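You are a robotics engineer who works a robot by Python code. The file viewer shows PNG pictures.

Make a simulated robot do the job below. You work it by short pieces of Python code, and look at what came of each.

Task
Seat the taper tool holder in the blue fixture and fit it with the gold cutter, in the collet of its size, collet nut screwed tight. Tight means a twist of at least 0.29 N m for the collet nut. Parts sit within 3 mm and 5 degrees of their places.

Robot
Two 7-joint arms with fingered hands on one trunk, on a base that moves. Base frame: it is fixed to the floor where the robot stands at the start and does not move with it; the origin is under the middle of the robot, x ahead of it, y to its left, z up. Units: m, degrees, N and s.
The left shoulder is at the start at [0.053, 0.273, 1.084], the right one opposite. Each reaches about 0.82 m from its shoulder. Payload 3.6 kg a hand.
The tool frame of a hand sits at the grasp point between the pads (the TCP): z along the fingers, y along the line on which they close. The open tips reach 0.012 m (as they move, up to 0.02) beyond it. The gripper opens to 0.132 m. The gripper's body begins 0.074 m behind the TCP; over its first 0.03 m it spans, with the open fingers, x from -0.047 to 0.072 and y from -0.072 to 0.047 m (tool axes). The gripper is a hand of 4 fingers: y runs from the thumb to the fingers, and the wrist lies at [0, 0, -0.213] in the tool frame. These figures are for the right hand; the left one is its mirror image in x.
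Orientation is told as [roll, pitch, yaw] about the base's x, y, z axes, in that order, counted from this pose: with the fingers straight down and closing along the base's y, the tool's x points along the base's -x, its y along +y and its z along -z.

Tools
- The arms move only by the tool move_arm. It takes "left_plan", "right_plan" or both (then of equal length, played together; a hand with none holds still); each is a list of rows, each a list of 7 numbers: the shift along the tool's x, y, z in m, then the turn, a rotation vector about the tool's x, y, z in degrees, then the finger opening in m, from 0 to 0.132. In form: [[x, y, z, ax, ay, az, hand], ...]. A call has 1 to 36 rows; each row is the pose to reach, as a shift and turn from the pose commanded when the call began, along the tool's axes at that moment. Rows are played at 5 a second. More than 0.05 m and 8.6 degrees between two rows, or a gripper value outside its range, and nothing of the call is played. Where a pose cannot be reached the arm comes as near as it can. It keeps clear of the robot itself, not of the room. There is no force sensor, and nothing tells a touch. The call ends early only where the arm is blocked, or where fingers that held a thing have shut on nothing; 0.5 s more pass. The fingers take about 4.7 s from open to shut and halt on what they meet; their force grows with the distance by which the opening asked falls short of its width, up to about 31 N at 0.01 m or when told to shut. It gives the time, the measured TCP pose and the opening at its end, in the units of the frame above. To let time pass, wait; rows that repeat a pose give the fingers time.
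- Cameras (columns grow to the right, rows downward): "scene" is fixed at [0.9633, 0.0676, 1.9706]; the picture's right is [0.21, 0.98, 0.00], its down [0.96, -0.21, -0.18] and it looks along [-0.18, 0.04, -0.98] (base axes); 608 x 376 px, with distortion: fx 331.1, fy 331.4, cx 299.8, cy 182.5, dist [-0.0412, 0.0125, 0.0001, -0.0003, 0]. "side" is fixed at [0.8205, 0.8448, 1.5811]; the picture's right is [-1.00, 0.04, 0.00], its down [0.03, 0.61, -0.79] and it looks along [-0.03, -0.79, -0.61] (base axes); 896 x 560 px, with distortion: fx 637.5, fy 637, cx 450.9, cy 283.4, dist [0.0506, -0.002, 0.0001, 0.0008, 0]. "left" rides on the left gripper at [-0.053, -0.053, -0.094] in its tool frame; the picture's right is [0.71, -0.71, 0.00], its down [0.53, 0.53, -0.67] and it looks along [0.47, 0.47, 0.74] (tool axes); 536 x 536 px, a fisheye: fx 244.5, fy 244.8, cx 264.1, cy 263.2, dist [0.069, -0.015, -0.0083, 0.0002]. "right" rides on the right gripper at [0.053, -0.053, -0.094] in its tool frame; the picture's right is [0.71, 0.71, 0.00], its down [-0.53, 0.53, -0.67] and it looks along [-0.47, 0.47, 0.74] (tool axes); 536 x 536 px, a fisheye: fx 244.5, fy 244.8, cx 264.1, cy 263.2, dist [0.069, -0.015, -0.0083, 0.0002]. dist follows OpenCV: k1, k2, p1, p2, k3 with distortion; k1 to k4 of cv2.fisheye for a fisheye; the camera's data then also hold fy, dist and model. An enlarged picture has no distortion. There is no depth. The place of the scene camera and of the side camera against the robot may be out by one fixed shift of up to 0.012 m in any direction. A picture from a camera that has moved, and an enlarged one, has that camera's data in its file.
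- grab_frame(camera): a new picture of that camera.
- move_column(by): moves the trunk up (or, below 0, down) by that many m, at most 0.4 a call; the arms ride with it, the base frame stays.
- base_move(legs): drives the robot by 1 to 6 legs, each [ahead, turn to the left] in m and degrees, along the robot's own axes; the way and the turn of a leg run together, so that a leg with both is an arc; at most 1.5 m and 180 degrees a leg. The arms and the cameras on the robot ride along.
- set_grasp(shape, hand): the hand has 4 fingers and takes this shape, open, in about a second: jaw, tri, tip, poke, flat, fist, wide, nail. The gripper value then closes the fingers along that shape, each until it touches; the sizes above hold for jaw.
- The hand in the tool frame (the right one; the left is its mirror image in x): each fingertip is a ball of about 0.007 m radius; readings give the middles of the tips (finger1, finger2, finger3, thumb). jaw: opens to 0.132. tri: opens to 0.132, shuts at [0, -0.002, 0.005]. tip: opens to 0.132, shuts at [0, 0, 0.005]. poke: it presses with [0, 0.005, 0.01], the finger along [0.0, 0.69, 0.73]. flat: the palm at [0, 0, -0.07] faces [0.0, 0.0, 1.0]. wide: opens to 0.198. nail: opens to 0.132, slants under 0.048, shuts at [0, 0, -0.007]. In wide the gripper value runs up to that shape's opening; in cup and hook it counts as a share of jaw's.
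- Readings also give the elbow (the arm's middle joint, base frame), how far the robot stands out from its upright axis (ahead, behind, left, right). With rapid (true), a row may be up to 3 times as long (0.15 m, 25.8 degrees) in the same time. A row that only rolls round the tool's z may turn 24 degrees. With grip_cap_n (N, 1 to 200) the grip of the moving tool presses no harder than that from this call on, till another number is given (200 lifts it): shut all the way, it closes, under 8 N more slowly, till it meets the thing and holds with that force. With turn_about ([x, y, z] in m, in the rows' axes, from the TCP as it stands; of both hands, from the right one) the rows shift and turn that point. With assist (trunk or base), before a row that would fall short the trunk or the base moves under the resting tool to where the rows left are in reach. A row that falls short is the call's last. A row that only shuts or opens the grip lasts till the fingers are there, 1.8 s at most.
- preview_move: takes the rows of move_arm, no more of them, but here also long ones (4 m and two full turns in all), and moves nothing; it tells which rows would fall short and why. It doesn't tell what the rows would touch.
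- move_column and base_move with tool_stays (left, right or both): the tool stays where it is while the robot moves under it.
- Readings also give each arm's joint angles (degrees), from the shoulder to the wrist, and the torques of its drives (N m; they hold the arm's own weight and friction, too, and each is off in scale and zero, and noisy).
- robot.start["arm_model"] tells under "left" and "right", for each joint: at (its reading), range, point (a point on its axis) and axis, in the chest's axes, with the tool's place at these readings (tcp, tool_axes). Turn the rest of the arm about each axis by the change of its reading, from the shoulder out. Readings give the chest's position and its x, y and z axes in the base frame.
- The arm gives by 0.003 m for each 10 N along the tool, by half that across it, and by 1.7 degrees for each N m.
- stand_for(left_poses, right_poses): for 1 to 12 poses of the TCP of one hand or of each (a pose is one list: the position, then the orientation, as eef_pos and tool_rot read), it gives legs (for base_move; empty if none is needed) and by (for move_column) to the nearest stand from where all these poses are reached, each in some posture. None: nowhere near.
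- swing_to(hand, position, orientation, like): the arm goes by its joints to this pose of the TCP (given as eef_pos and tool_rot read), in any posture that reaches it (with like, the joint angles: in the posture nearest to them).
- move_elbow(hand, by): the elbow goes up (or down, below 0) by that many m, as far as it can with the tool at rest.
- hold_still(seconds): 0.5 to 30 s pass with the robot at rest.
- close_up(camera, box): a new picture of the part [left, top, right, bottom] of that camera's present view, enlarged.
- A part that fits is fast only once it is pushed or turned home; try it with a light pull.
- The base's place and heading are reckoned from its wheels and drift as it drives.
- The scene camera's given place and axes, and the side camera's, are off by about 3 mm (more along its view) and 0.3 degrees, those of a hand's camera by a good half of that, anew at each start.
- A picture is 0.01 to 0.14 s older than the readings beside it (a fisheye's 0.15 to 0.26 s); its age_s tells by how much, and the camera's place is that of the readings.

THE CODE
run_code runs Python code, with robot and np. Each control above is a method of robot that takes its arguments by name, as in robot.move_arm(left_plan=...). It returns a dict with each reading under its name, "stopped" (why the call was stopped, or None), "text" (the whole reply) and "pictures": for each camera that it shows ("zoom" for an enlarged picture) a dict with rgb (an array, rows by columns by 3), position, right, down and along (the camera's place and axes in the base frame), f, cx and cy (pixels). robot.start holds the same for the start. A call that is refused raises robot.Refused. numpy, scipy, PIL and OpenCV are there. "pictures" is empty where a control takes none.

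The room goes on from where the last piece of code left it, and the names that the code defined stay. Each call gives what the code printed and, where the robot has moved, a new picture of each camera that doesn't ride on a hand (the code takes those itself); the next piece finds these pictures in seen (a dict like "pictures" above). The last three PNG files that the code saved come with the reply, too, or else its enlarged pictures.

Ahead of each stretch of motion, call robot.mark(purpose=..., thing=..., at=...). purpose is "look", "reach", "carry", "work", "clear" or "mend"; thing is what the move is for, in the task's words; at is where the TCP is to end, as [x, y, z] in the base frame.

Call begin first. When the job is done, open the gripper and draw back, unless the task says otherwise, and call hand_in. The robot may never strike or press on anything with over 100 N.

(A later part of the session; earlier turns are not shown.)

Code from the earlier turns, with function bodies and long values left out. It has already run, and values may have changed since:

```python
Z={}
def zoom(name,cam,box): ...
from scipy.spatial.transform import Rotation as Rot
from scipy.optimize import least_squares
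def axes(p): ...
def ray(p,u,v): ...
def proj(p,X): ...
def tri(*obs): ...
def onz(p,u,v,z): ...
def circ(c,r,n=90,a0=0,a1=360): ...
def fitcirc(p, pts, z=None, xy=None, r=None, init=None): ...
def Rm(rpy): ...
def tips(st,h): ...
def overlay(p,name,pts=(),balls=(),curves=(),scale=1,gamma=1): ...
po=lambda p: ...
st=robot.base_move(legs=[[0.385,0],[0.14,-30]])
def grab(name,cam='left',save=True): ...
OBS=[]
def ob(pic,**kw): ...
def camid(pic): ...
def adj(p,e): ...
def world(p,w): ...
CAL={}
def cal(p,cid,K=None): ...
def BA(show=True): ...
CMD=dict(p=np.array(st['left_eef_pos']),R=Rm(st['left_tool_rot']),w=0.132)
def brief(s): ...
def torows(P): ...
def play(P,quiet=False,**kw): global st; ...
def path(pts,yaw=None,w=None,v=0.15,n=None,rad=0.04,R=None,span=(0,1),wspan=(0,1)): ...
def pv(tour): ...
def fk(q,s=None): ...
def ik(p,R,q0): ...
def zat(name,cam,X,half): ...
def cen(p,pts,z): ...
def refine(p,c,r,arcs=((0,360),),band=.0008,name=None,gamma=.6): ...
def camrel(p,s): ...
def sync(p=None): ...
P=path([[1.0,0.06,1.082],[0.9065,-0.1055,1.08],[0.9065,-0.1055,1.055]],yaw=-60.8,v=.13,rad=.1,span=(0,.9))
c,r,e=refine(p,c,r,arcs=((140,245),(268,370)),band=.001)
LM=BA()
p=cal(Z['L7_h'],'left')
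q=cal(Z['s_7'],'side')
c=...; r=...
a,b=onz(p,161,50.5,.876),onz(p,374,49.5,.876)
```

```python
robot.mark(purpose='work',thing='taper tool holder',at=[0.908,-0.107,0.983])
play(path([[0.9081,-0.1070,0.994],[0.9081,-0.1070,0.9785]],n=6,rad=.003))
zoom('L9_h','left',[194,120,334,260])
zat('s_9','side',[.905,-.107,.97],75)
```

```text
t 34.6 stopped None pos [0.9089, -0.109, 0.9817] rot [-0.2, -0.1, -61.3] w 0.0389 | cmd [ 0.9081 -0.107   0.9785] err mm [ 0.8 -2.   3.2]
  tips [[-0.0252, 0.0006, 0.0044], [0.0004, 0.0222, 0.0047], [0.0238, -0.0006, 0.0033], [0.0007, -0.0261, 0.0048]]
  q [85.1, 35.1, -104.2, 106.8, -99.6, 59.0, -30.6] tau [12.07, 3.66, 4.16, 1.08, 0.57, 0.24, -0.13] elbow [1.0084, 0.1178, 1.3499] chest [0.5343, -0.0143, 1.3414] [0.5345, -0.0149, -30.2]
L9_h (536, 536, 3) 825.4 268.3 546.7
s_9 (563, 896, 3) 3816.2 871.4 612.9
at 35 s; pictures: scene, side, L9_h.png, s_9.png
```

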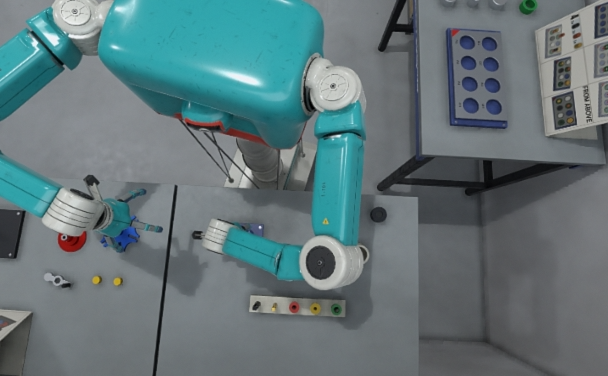

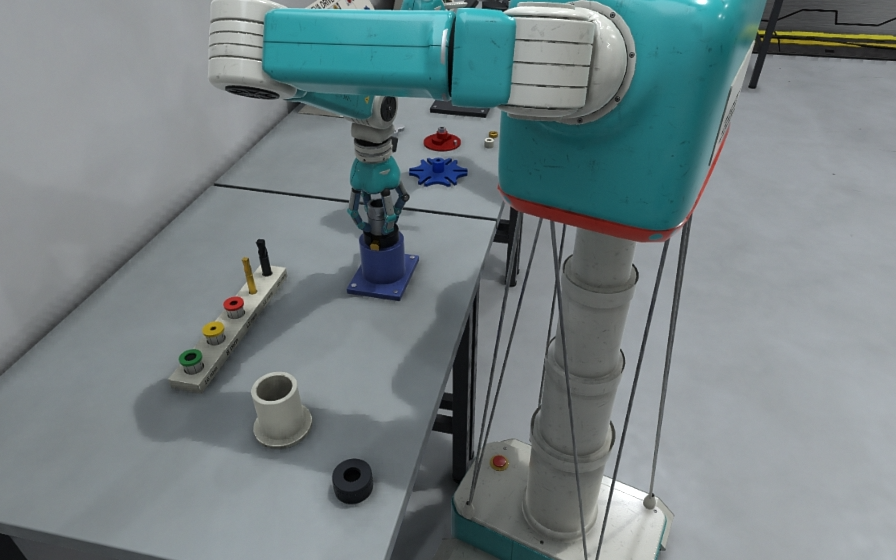

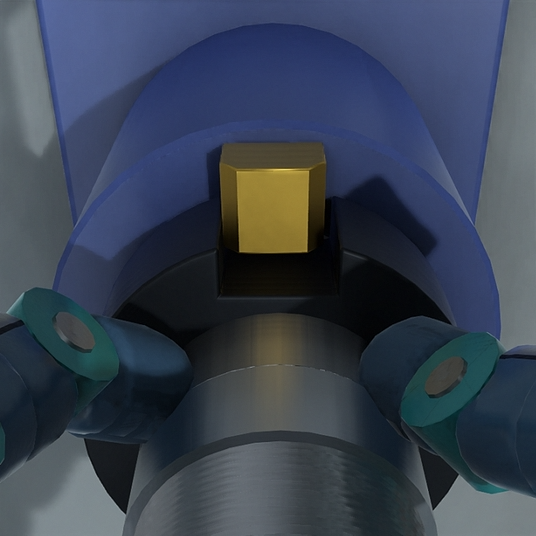

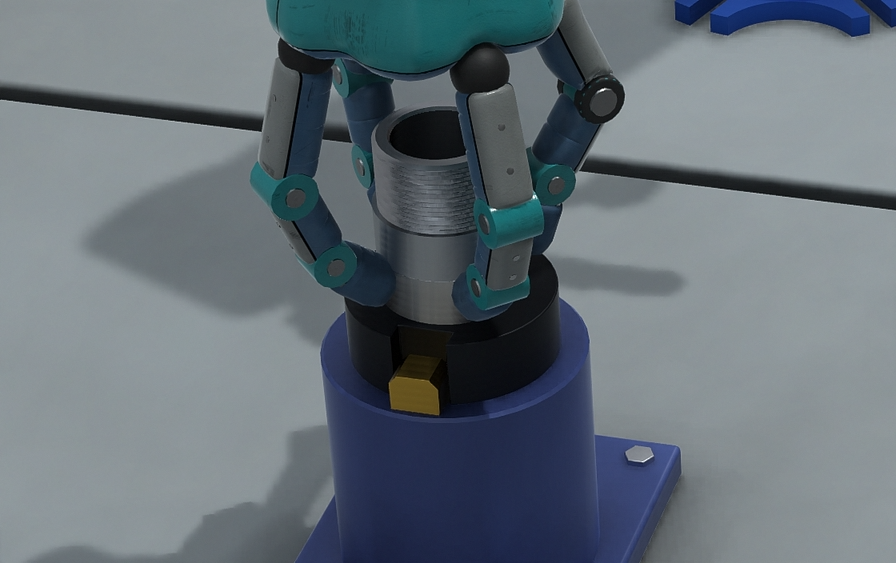

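```python
robot.mark(purpose='clear',thing='taper tool holder',at=[0.906,-0.108,1.05])
Rh=CMD['R']
play([(np.array([0.9081,-0.1075,0.982]),Rh,0.058)]*2+[(np.array([0.9065,-0.108,z]),Rh,0.058) for z in (0.986,0.998,1.016,1.034,1.046)])
zoom('L10_h','left',[184,100,344,260])
zat('s_10','side',[.905,-.107,.98],75)
```

```text
t 37.2 stopped None pos [0.9056, -0.1085, 1.0454] rot [-0.1, 0.0, -61.3] w 0.0583 | cmd [ 0.9065 -0.108   1.046 ] err mm [-0.9 -0.5 -0.6]
  tips [[-0.0361, 0.0006, 0.004], [-0.0008, 0.0358, 0.0046], [0.0357, -0.0002, 0.004], [0.0005, -0.0355, 0.005]]
  q [91.0, 39.2, -99.8, 112.1, -92.9, 63.8, -31.0] tau [12.97, 3.15, 5.47, -0.48, 0.02, -0.02, -0.03] elbow [1.0088, 0.1314, 1.3896] chest [0.5342, -0.0155, 1.3414] [0.5345, -0.0149, -30.2]
L10_h (536, 536, 3) 691.7 268.2 544.9
s_10 (563, 896, 3) 3816.2 871.4 639.8
at 37 s; pictures: scene, side, L10_h.png, s_10.png
```

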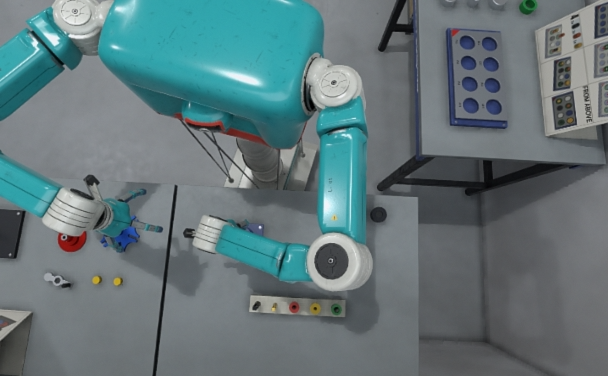

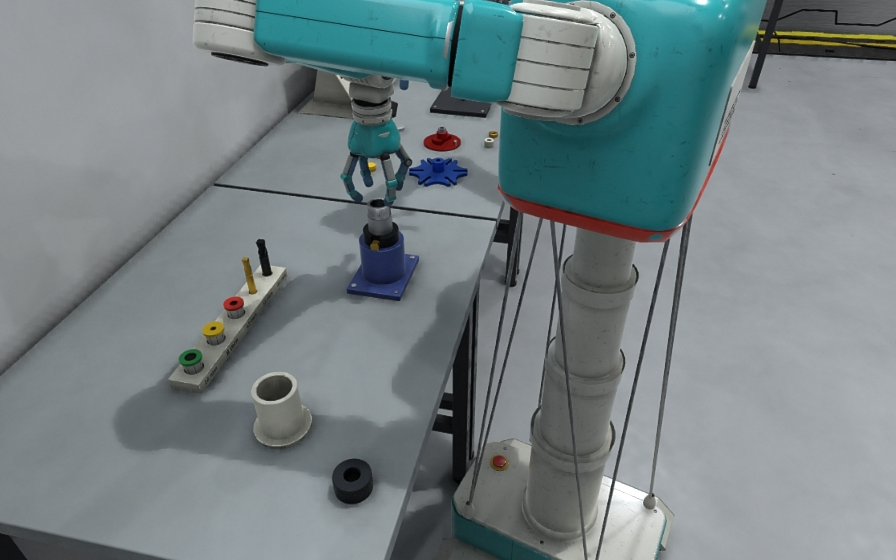

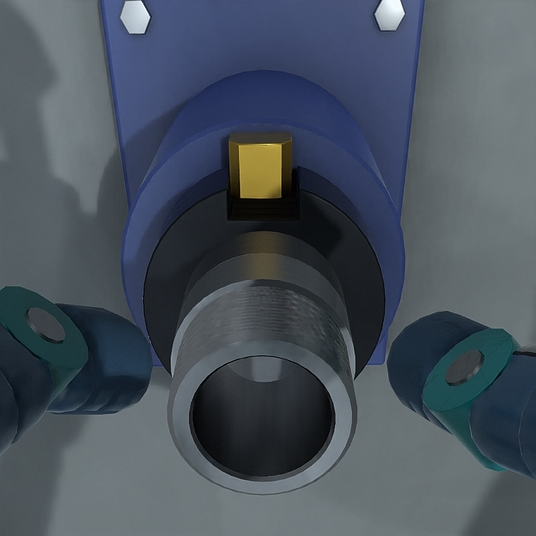

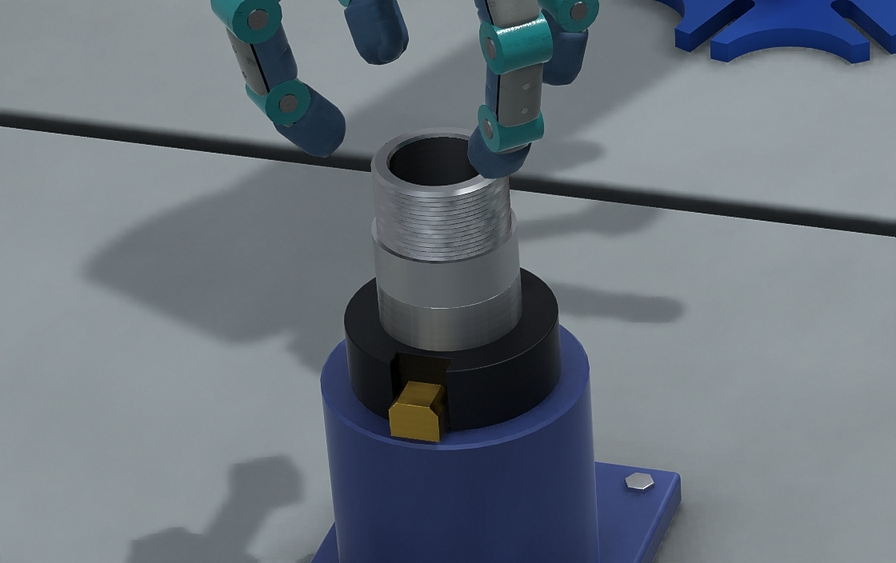

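```python
p=cal(Z['L10_h'],'left');q=cal(Z['s_10'],'side')
for z in(1.019,1.020,1.021):
    print(z,refine(p,[.9058,-.1085,z],.0144,band=.0007),refine(q,[.9058,-.108,z],.0146,band=.001))
print('flange',refine(p,[.9058,-.1085,.9687],.0317,band=.001),refine(q,[.9058,-.108,.9487],.0317,arcs=((100,170),(10,55)),band=.001),'fix',refine(p,[.9058,-.1085,.9487],.0395,band=.001),refine(q,[.9058,-.108,.9487],.0397,band=.001))
ob('L10_h',B4=(135.5,16.5),B3=(389.5,13),K2=(260.5,170))
Cc=LM['C']
robot.mark(purpose='reach',thing='12 mm collet (red)',at=[float(Cc[0]),float(Cc[1]),0.908])
P=path([[1.0,-0.04,1.05],[Cc[0],Cc[1],1.03],[Cc[0],Cc[1],0.935]],yaw=-61,w=0.048,v=.17,rad=.06)
print(len(P),robot.preview_move(left_plan=torows(P))['text'].split('\n')[0])
play(P)
zoom('L11_h','left',[164,70,364,270])
zat('s_11','side',[1.14,0,.92],75)
```

```text
1.019 (array([ 0.9056, -0.1085,  1.019 ]), np.float64(0.014252198565337822), 0.07818625200694575) (array([ 0.9051, -0.1092,  1.019 ]), np.float64(0.015377064166873913), 0.2062423451898434)
1.02 (array([ 0.9057, -0.1083,  1.02  ]), np.float64(0.014796788528387221), 0.022286100005890555) (array([ 0.9057, -0.1093,  1.02  ]), np.float64(0.013838499756892195), 0.18401246597012)
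1.021 (array([ 0.9055, -0.1089,  1.021 ]), np.float64(0.014674985564680866), 0.022595765848215828) (array([ 0.9058, -0.1075,  1.021 ]), np.float64(0.01366021936476891), 0.1685335944887536)
flange (array([ 0.9054, -0.1086,  0.9687]), np.float64(0.03102815776691173), 0.11653616405800198) (array([ 0.9055, -0.1087,  0.9487]), np.float64(0.031078042213330888), 0.06011688344495156) fix (array([ 0.9057, -0.1087,  0.9487]), np.float64(0.038986721833443067), 0.1913763624522974) (array([ 0.9057, -0.1074,  0.9487]), np.float64(0.03962596563956773), 0.07887297849996228)
13 every row is in reach
t 40.2 stopped None pos [1.1454, 0.0084, 0.9328] rot [0.1, -0.2, -60.8] w 0.0493 | cmd [1.1458 0.0092 0.935 ] err mm [-0.4263 -0.807  -2.2   ]
  tips [[-0.0308, -0.0006, 0.0053], [0.0001, 0.0299, 0.005], [0.0313, -0.0005, 0.0055], [-0.0003, -0.0314, 0.0053]]
  q [72.7, 48.6, -102.2, 70.6, -82.4, 54.4, -86.0] tau [14.13, 4.93, 4.67, -1.05, -0.03, -0.08, -0.06] elbow [1.0178, 0.2105, 1.3142] chest [0.5343, -0.0141, 1.3417] [0.5345, -0.0149, -30.2]
L11_h (536, 536, 3) 506.4 268.2 519.1
s_11 (563, 896, 3) 3826.6 1728.9 224.1
at 40 s; pictures: scene, side, L11_h.png, s_11.png
```

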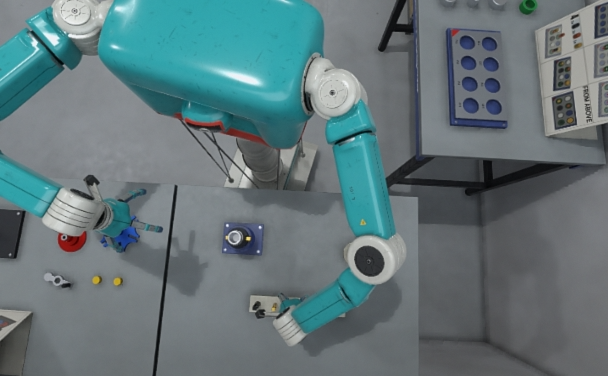

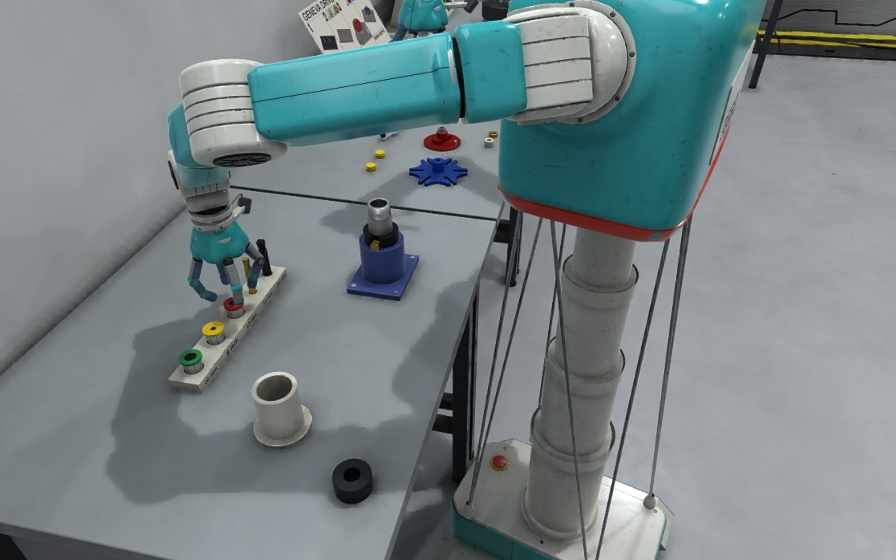

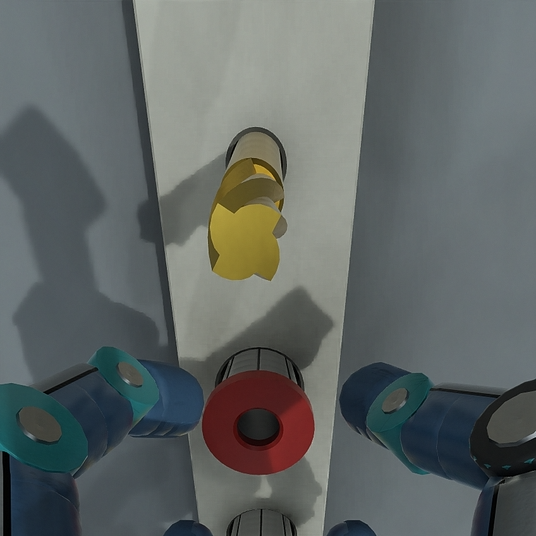

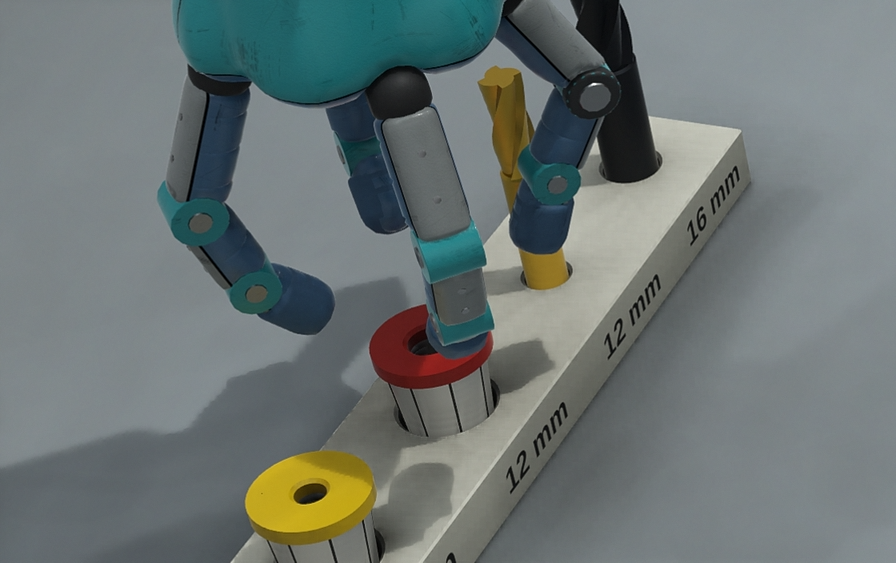

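```python
p=cal(Z['L11_h'],'left')
c,r=cen(p,[(203,423),(314,423),(258,371),(258,474)],.9073);c,r,e=refine(p,c,r,band=.0005);print(c,r,e)
c2,r2,e=refine(p,c,.0074,band=.0005);print(c2,r2,e)
ob('L11_h',C=proj(p,c2)[0],G=(245.5,243))
c,r=cen(p,[(226,162),(257,127),(287,162),(235,138),(279,138)],.8838);print(c,r);ob('L11_h',G0=proj(p,c)[0])
LM=BA()
AT=np.array([[.7071,-.7071,0],[.5258,.5258,-.6686],[.4728,.4728,.7436]])
def intool(p):
    q=dict(p);q['position']=np.array([-.0531,-.0531,-.0948]);q['right'],q['down'],q['along']=AT;return cal(q,'left')
print(camrel(Z['L11_h'],st)[0])
pt=intool(Z['L11_h'])
for z in(.024,.026,.028):
    c,r=cen(pt,[(203,423),(314,423),(258,374),(258,474)],z);print(refine(pt,c,r,arcs=((-70,160),),band=.0006))
overlay(pt,'o1',balls=[(np.array(t),.007) for t in [[-.031,0,.005],[.031,0,.005],[0,.031,.005],[0,-.031,.005]]],scale=1.8,gamma=.7)
overlay(cal(Z['s_11'],'side'),'o2',balls=[(t,.007) for t in tips(st,'left')])
```

```text
[1.1473 0.0071 0.9073] 0.01636185443452295 0.15877134194878725
[1.1476 0.008  0.9073] 0.0070326919780892535 0.055105136642010374
[ 1.1314 -0.0479  0.8838] 0.007259302472184426
  res t_fix F [0.497  0.1017]
scene [ 0.8281 -1.2785  0.1094 -1.1652 -2.3384  1.4289]
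side [-1.1196 -0.3903  2.6851  1.903  -1.0646 -2.939 ]
left [-0.1463 -1.3156 -3.3534  1.0807 -3.8156 -0.0226]
right [ 0. -0. -0.  0. -0.  0.]
w [ 0.7935  1.2756 -0.4817 -8.8211]
B1 [ 0.8833 -0.0486  0.876 ]
B2 [ 0.9583 -0.0699  0.876 ]
B3 [ 0.8536 -0.1525  0.876 ]
B4 [ 0.9283 -0.1738  0.876 ]
C [1.148  0.0073 0.9051]
F [ 0.9059 -0.1105  0.9472]
G [ 1.1315 -0.0502  0.9531]
G0 [ 1.1316 -0.0506  0.8817]
Gr [1.1838 0.1327 0.9047]
H [1.0365 0.2375 1.0147]
K1 [ 0.9144 -0.081   0.9597]
K2 [ 0.8973 -0.1409  0.9589]
N [0.9301 0.3421 0.8883]
Y [1.1657 0.0701 0.9053]
[-0.0528 -0.0537 -0.096 ]
(array([-0.005, -0.   ,  0.024]), np.float64(0.015501344438961367), 0.05437478744976104)
(array([-0.0042,  0.0009,  0.026 ]), np.float64(0.015758929286936646), 0.05609232822384111)
(array([-0.0034,  0.0018,  0.028 ]), np.float64(0.01601663146562783), 0.05708469147316583)
at 40 s; pictures: o1.png, o2.png
```

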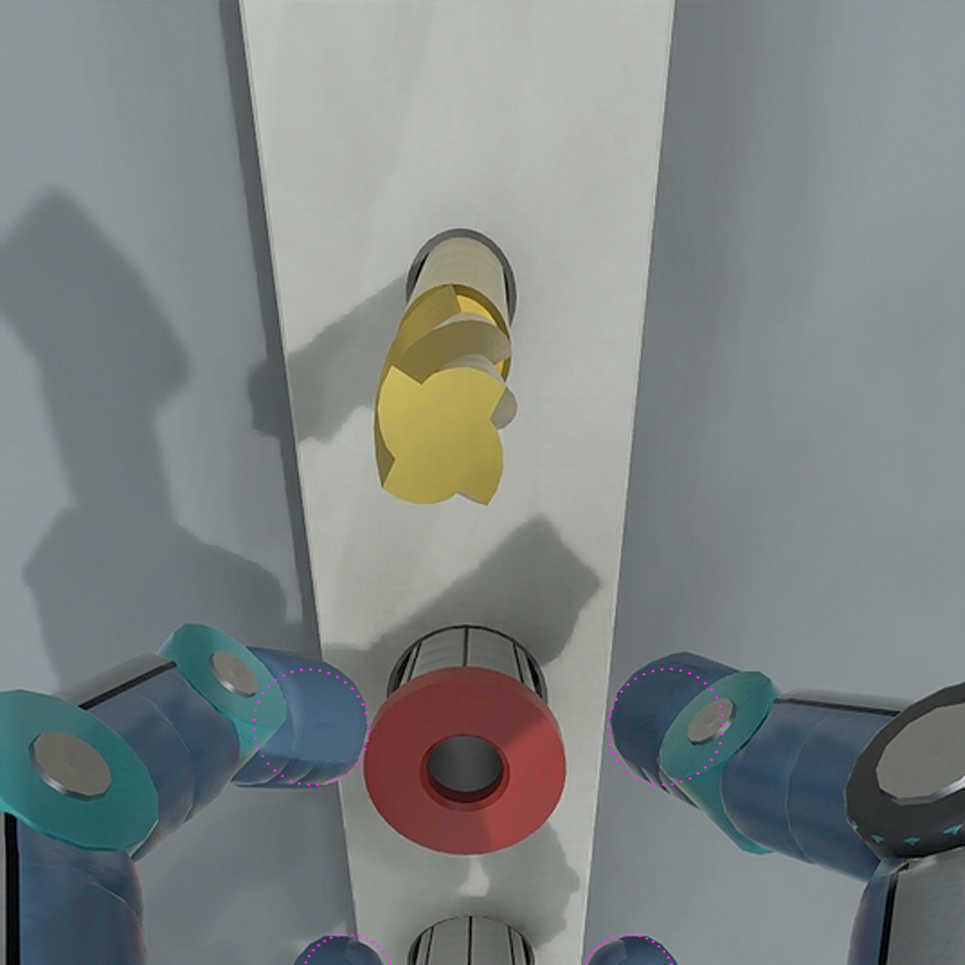

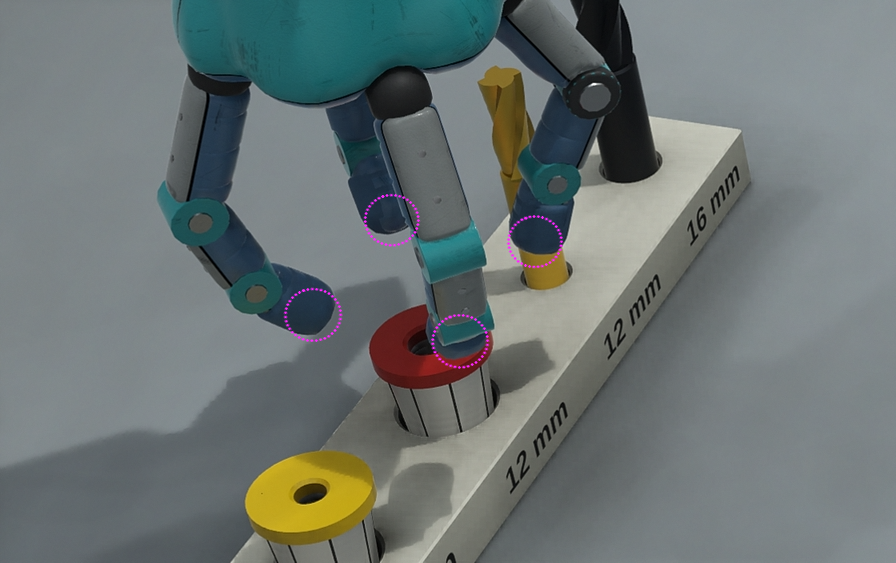

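```python
st11=st
for n,b in(('L11_a',[120,160,260,300]),('L11_b',[275,160,415,300]),('L11_c',[175,240,355,420])):
    zoom(n,'left',b);overlay(Z[n],n,scale=1.5,gamma=.7)
```

```text
L11_a (536, 536, 3) 795.6 549.1 397.6
L11_b (536, 536, 3) 780.9 -35.3 396.9
L11_c (536, 536, 3) 617.2 264.8 64.7
at 40 s; pictures: L11_a.png, L11_b.png, L11_c.png
```

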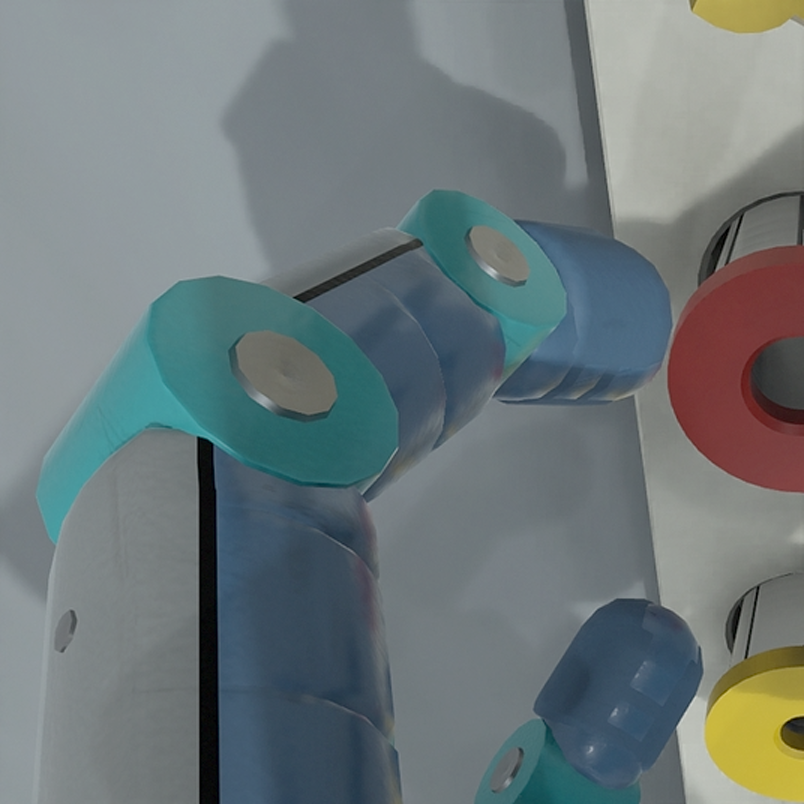

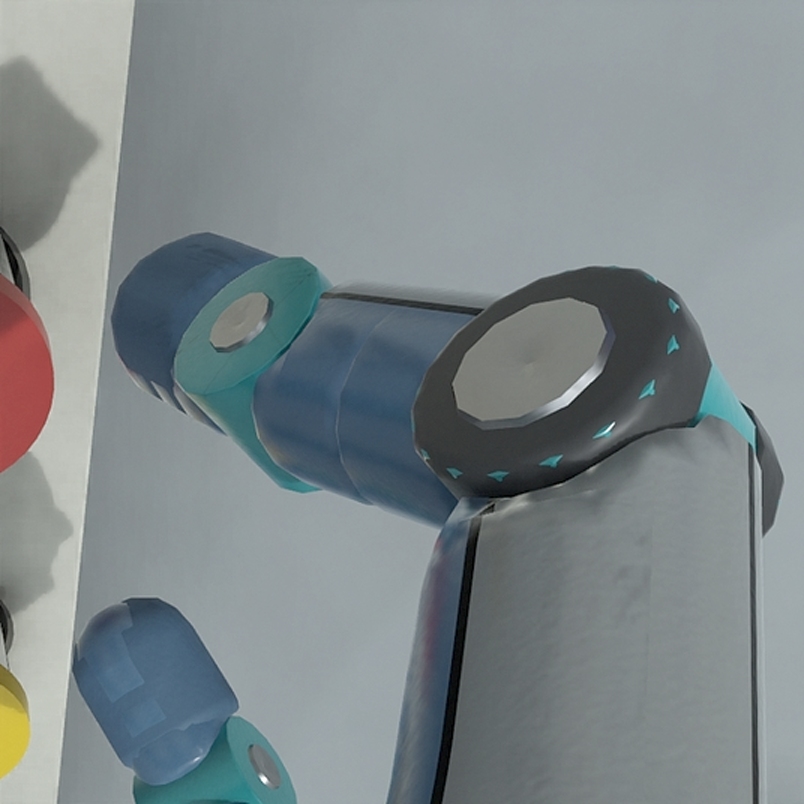

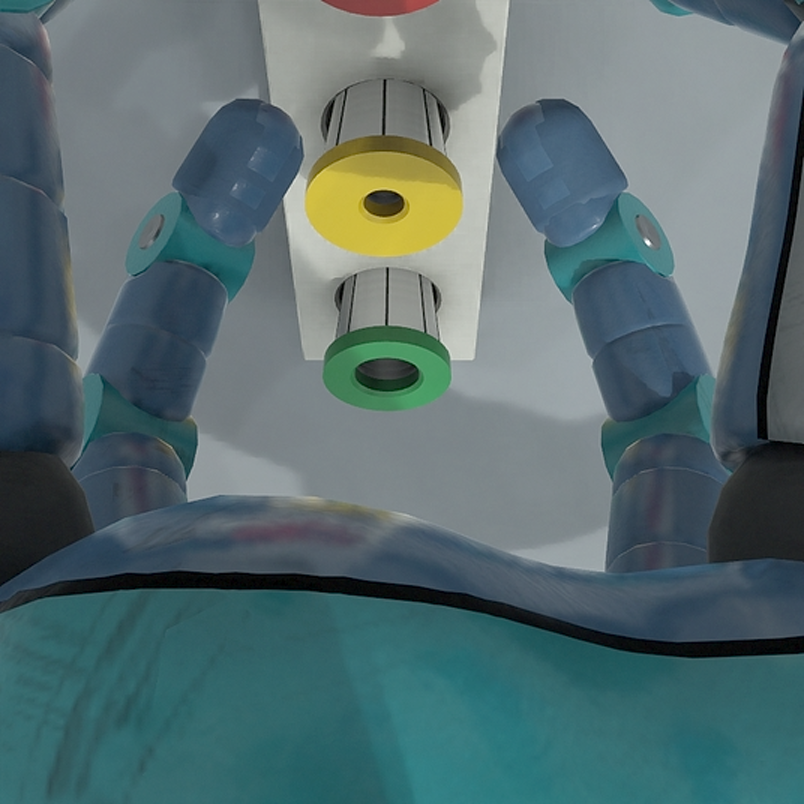

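```python
d15=lambda u,v:((u+.5)/1.5-.5,(v+.5)/1.5-.5)
ob('L11_c',Y=d15(384.5,206),Gr=d15(387.5,377.5))
# pin observations: picture, view, pin set, finger azimuth in tool frame, side sign, u, v
PIN=[('L11_a','L11','d',180,1,*d15(500,253)),('L11_a','L11','m',180,1,*d15(287,373)),('L11_c','L11','d',90,1,*d15(150,231)),('L11_c','L11','d',0,-1,*d15(650,232)),
('s_11','L11','d',90,-1,256,293.5),('s_11','L11','m',90,-1,201,223.5),
('L6_h','L6','d',180,1,131.5,152.5),('L6_h','L6','m',180,1,29,205.5)][:6]
CP=np.array([-.0531,-.0531,-.0952])
def toolpose(p):
    U,_,Vt=np.linalg.svd(axes(p)@AT);R=U@Vt;return p['position']-R@CP,R
def BA(show=True):
    lm=sorted({o[1] for o in OBS});views=sorted({o[0].split('_')[0] for o in OBS if o[0][0] in 'LR'});ps=sorted({(o[1],o[2]) for o in PIN})
    X0=[tri(*[(Z[o[0]],o[2],o[3]) for o in OBS if o[1]==l])[0] for l in lm]
    vp={v:[o[0] for o in OBS if o[0].split('_')[0]==v][0] for v in views}
    def un(x):
        K=dict(scene=x[:6],side=x[6:12],left=x[12:18],right=x[18:24],w=x[24:28])
        V={v:x[28+6*i:34+6*i] for i,v in enumerate(views)};n=28+6*len(views)
        return K,V,dict(zip(lm+ps,x[n:].reshape(-1,3)))
    def res(x,rep=False):
        K,V,L=un(x);r=[];cache={}
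        def one(pic,l,X,u,v):
            if pic not in cache:
                q=Z[pic]
                if pic[0] in 'LR': q=adj(q,V[pic.split('_')[0]])
                cache[pic]=cal(q,camid(pic),K)
            q=cache[pic];e=(proj(q,X)[0]-[u,v])*((X-q['position'])@q['along'])/q['f']
            if rep and np.abs(e).max()>.0004: print('  res',pic,l,e*1000)
            r.extend(e/.0003)
        for pic,l,u,v in OBS: one(pic,l,L[l],u,v)
        for pic,vw,s,az,sg,u,v in PIN:
            t,R=toolpose(adj(Z[vp[vw]],V[vw]));a=L[(vw,s)]
            one(pic,s,t+R@Rot.from_euler('z',az,degrees=True).apply([a[0],sg*a[1],a[2]]),u,v)
        for c in('scene','side'): r+=list(K[c]/np.array([.003,.003,.005,.005,.005,.005]))
        for c in('left','right'): r+=list(K[c]/np.array([.0012,.0012,.002,.003,.003,.003]))
        r+=list(K['w']/np.array([.02,.02,.007,.03]))
        for v in V.values(): r+=list(v/np.array([.0007]*3+[.0015]*3))
        return np.array(r)
    s=least_squares(res,np.r_[np.zeros(28+6*len(views)),np.ravel(X0),[.045,.009,-.01]*len(ps)],x_scale=.001)
    K,V,L=un(s.x);CAL.update(K);res(s.x,True)
    if show:
        for k,v in list(K.items())+list(V.items()):print(k,v*1000)
        for k,v in L.items():print(k,v)
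    return L
LM=BA()
def intool(p):
    q=dict(p);q['position']=CP;q['right'],q['down'],q['along']=AT;return cal(q,'left')
pt=intool(Z['L11_h'])
for z in(.026,.028,.030):
    c,r=cen(pt,[(203,423),(314,423),(258,374),(258,474)],z);print(refine(pt,c,r,arcs=((-70,160),),band=.0006))
print(toolpose(Z['L11_h'])[0],fk(st['left_joint angles'])[0])
```

```text
res t_fix F [0.4796 0.1137]
scene [ 0.8511 -1.192   0.1256 -0.0901 -2.4171  1.4926]
side [-1.0459 -0.4177  2.6404  1.7148 -0.1555 -4.004 ]
left [-0.1545 -1.2618 -3.1875  0.7076 -1.6845 -0.2562]
right [-0. -0.  0. -0. -0. -0.]
w [ 1.3771  1.4298 -0.427  -7.3415]
L0 [-0.8541 -0.4052  0.1873 -0.4228 -1.1253  0.3394]
L1 [ 0.1427  0.4695  0.2099  0.4589  0.5174 -0.1622]
L10 [ 0.0588  0.0934  0.0065 -0.0024 -0.1293  0.065 ]
L11 [ 0.3596  0.3081 -0.6431  0.1067 -0.0099  0.3096]
L7 [-0.0602 -0.5974  0.1164 -0.1961 -0.1299 -0.2275]
B1 [ 0.8828 -0.0485  0.8758]
B2 [ 0.9579 -0.0697  0.8757]
B3 [ 0.8533 -0.1524  0.8758]
B4 [ 0.9281 -0.1737  0.8758]
C [1.1476 0.0079 0.9047]
F [ 0.9057 -0.1104  0.9468]
G [ 1.1312 -0.0498  0.9525]
G0 [ 1.1312 -0.0502  0.8811]
Gr [1.1832 0.1333 0.9042]
H [1.0358 0.2379 1.0145]
K1 [ 0.9141 -0.0809  0.9594]
K2 [ 0.8971 -0.1408  0.9586]
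N [0.9291 0.3424 0.8882]
Y [1.1652 0.0706 0.9046]
('L11', 'd') [ 0.0436  0.0075 -0.0102]
('L11', 'm') [ 0.0518  0.0077 -0.0372]
(array([-0.0037,  0.001 ,  0.026 ]), np.float64(0.01579986082140245), 0.0553125783437948)
(array([-0.0029,  0.0019,  0.028 ]), np.float64(0.016055625143571676), 0.05581388035223386)
(array([-0.002 ,  0.0028,  0.03  ]), np.float64(0.016315374467679316), 0.061110068426177555)
[1.1447 0.0085 0.9337] [1.1446 0.0094 0.9347]
at 40 s; pictures: none, as the robot has not moved
```

```python
T=CMD['p']+np.array([.0031,-.0010,-.028])
P=path([T+[0,0,.014],T],w=0.045,n=4,rad=.01)
P+=[(P[-1][0],P[-1][1],0.0)]*3
play(P,grip_cap_n=16)
zoom('L12_h','left',[184,160,344,320])
zat('s_12','side',[1.147,0.008,.91],70)
```

```text
t 43.0 stopped None pos [1.1495, 0.0075, 0.9027] rot [0.1, -0.2, -60.8] w 0.0249 | cmd [1.1489 0.0082 0.907 ] err mm [ 0.5737 -0.707  -4.3   ]
  tips [[-0.0196, 0.0002, 0.0045], [0.0001, 0.0205, 0.0055], [0.0204, -0.0002, 0.0052], [-0.0006, -0.0183, 0.0051]]
  q [69.6, 45.1, -101.8, 64.6, -82.2, 52.9, -88.8] tau [15.15, 5.18, 4.32, -0.86, 0.01, -0.01, -0.01] elbow [1.0142, 0.1978, 1.2911] chest [0.5343, -0.0141, 1.3417] [0.5345, -0.0149, -30.2]
L12_h (536, 536, 3) 755.9 268.2 348.8
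s_12 (563, 896, 3) 4088.5 1835.8 175.1
at 43 s; pictures: scene, side, L12_h.png, s_12.png
```

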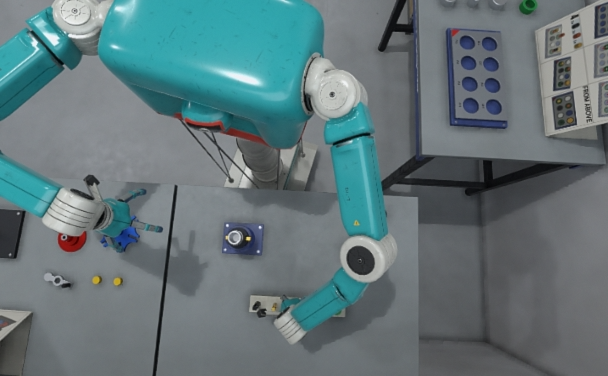

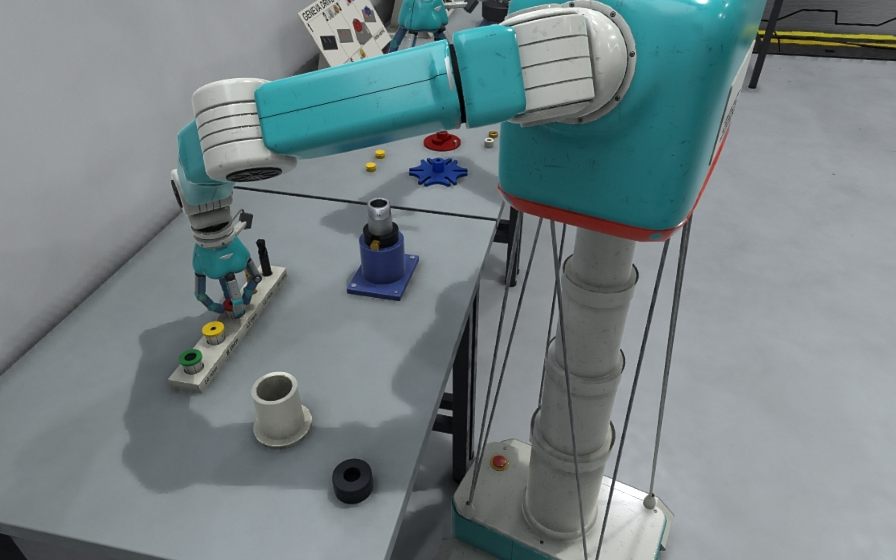

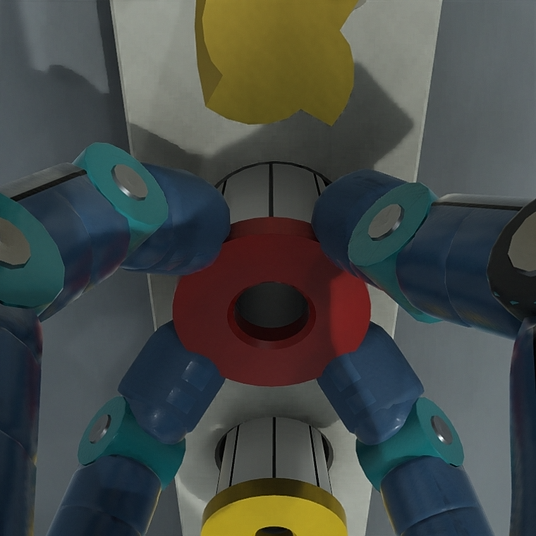

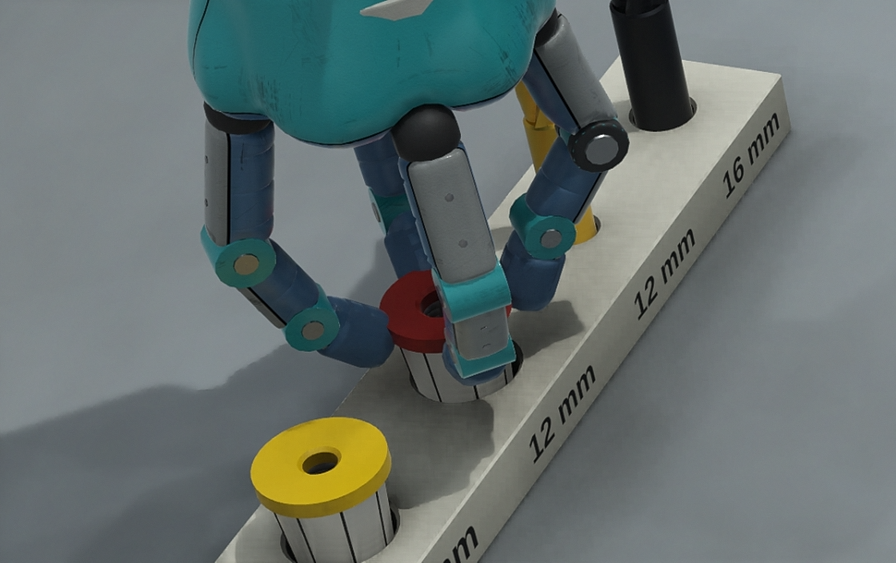

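```python
robot.mark(purpose='carry',thing='12 mm collet (red)',at=[0.9057,-0.109,1.032])
x,y,_=CMD['p']
play(path([[x-.0005,y,0.945]],v=.05))
zoom('L13_h','left',[184,160,344,320])
zat('s_13','side',[1.147,0.008,.93],70)
```

```text
t 44.6 stopped None pos [1.1483, 0.0077, 0.9445] rot [0.1, -0.2, -60.8] w 0.0251 | cmd [1.1484 0.0082 0.945 ] err mm [-0.1263 -0.507  -0.5   ]
  tips [[-0.0196, 0.0002, 0.0045], [0.0001, 0.0205, 0.0055], [0.0197, -0.0002, 0.0049], [0.0001, -0.0179, 0.0048]]
  q [73.4, 49.4, -101.4, 71.2, -82.3, 55.6, -86.2] tau [15.01, 5.89, 4.89, -0.42, 0.01, -0.06, -0.11] elbow [1.0168, 0.2132, 1.3183] chest [0.5344, -0.0141, 1.3417] [0.5345, -0.0149, -30.2]
L13_h (536, 536, 3) 755.9 268.2 348.8
s_13 (563, 896, 3) 4133.7 1870.2 235.7
at 45 s; pictures: scene, side, L13_h.png, s_13.png
```

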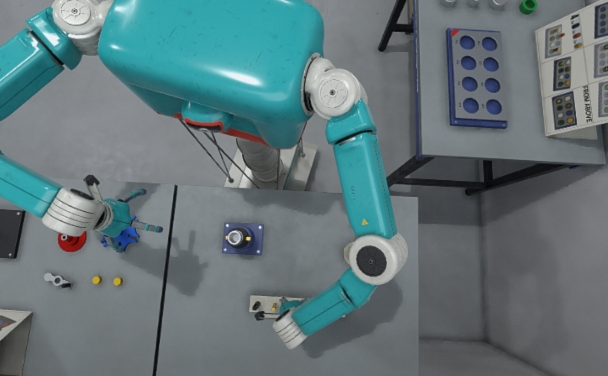

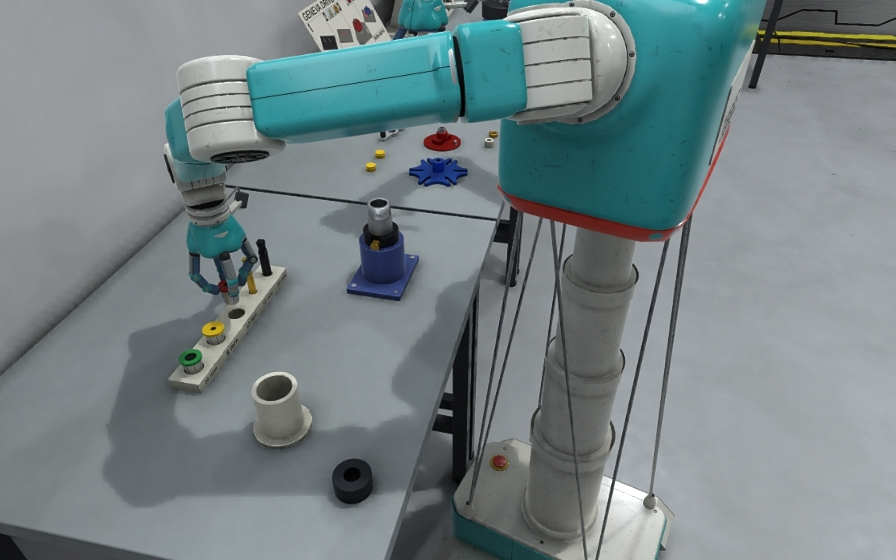

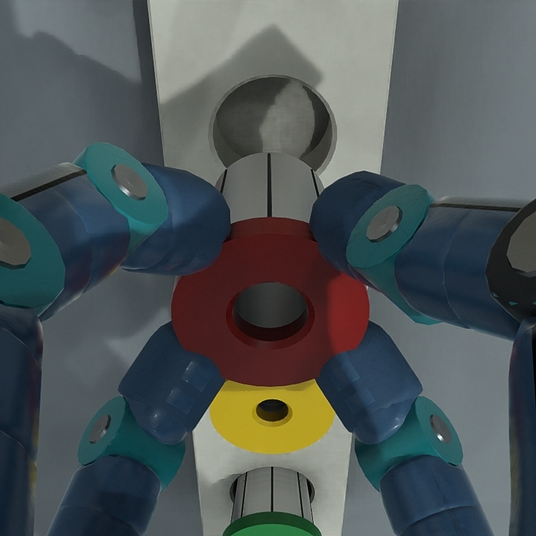

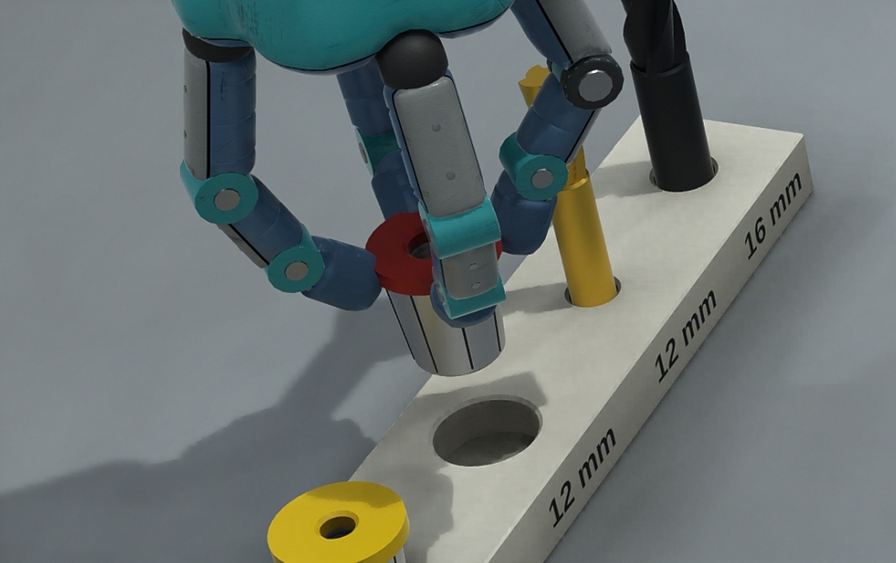

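```python
x,y,_=CMD['p']
P=path([[x,y,1.06],[0.9066,-0.1097,1.095],[0.9066,-0.1097,1.064]],v=.15,rad=.06)
print(len(P),robot.preview_move(left_plan=torows(P))['text'].split('\n')[0])
play(P)
zoom('L14_h','left',[194,150,334,290])
zat('s_14','side',[.9057,-.11,1.035],65)
```

```text
16 every row is in reach
t 48.3 stopped None pos [0.9076, -0.1096, 1.0636] rot [0.1, -0.2, -60.8] w 0.025 | cmd [ 0.9066 -0.1097  1.064 ] err mm [ 1.   0.1 -0.4]
  tips [[-0.0196, 0.0002, 0.0045], [0.0001, 0.0205, 0.0055], [0.0197, -0.0002, 0.0049], [0.0001, -0.0179, 0.0048]]
  q [93.9, 39.9, -100.1, 112.7, -90.1, 63.6, -31.1] tau [14.02, 4.02, 6.03, -0.03, 0.03, -0.03, -0.14] elbow [1.0077, 0.1314, 1.4054] chest [0.5343, -0.0142, 1.3414] [0.5345, -0.0149, -30.2]
L14_h (536, 536, 3) 860.9 268.0 435.9
s_14 (563, 896, 3) 4384.5 948.3 888.8
at 48 s; pictures: scene, side, L14_h.png, s_14.png
```

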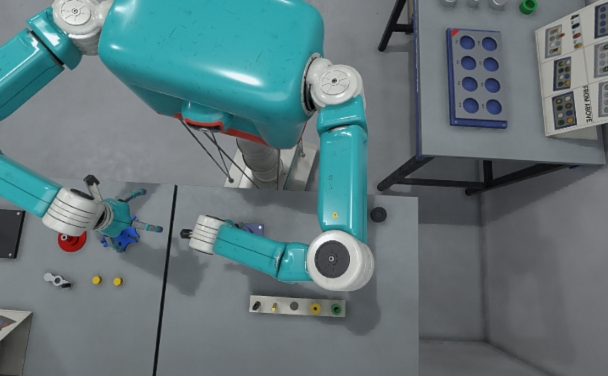

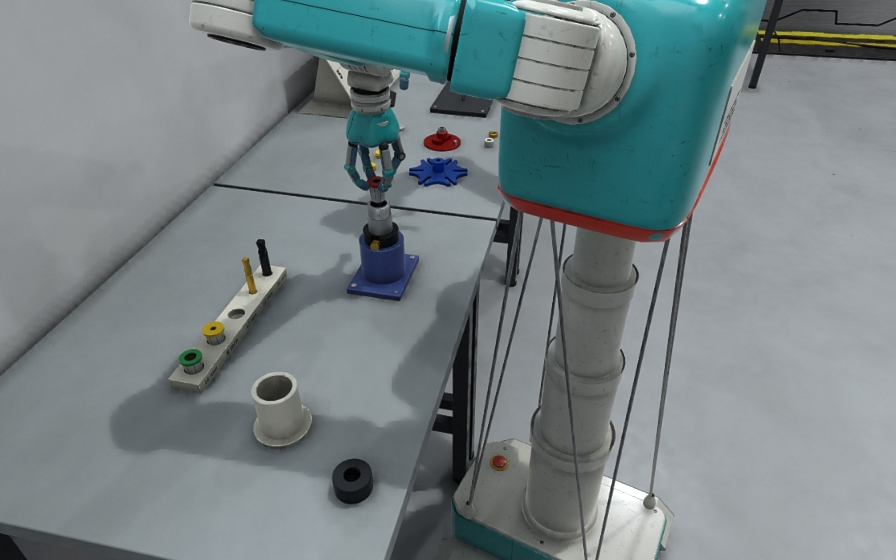

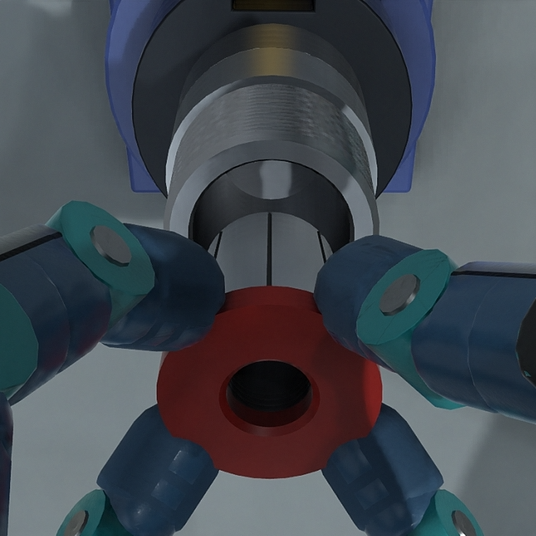

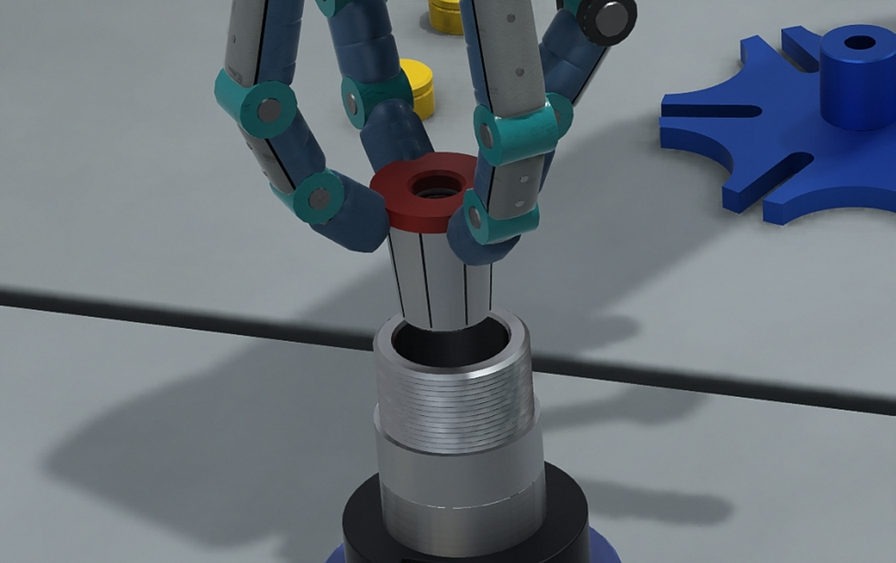

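```python
pt=intool(Z['L14_h'])
for z in(.043,.045,.047):
    print('bore',refine(pt,*cen(pt,[(189,222),(215,181),(272,159),(330,181),(354,228)],z),arcs=((140,310),),band=.0004))
for z in(-.003,-.001,.001):
    print('head',cen(pt,[(157,390),(382,392),(270,478),(235,473),(305,474),(270,304)],z))
print('end',cen(pt,[(222,231),(245,216),(270,212),(295,216),(318,230)],.038))
play(path([[0.9063,-0.1097,1.055],[0.9063,-0.1097,1.0315]],v=.04,rad=.005))
zoom('L15_h','left',[194,150,334,290])
zat('s_15','side',[.9057,-.11,1.025],65)
```

```text
bore (array([-0.0005, -0.0006,  0.043 ]), np.float64(0.014995726343049328), 0.02380369092900951)
bore (array([0.0003, 0.0002, 0.045 ]), np.float64(0.0152133183402575), 0.026363046801557155)
bore (array([0.0011, 0.001 , 0.047 ]), np.float64(0.01542838988026823), 0.026363069057710672)
head (array([-0.0009, -0.0007, -0.003 ]), np.float64(0.01574469360240189))
head (array([ 0.0003,  0.0005, -0.001 ]), np.float64(0.016080664351686605))
head (array([0.0015, 0.0016, 0.001 ]), np.float64(0.016416635100971324))
end (array([0.0021, 0.0021, 0.038 ]), np.float64(0.011562259979967807))
t 50.0 stopped None pos [0.9067, -0.1108, 1.0301] rot [0.1, -0.2, -60.8] w 0.025 | cmd [ 0.9063 -0.1097  1.0315] err mm [ 0.4 -1.1 -1.4]
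  tips [[-0.0196, 0.0002, 0.0045], [0.0001, 0.0205, 0.0055], [0.0197, -0.0002, 0.0049], [0.0001, -0.0179, 0.0048]]
  q [90.6, 37.7, -102.1, 110.5, -94.1, 61.6, -30.3] tau [13.32, 3.62, 5.66, -0.42, 0.05, 0.08, -0.11] elbow [1.0075, 0.1213, 1.3816] chest [0.5343, -0.0142, 1.3414] [0.5345, -0.0149, -30.2]
L15_h (536, 536, 3) 860.9 268.0 435.9
s_15 (563, 896, 3) 4380.2 948.1 853.8
at 50 s; pictures: scene, side, L15_h.png, s_15.png
```

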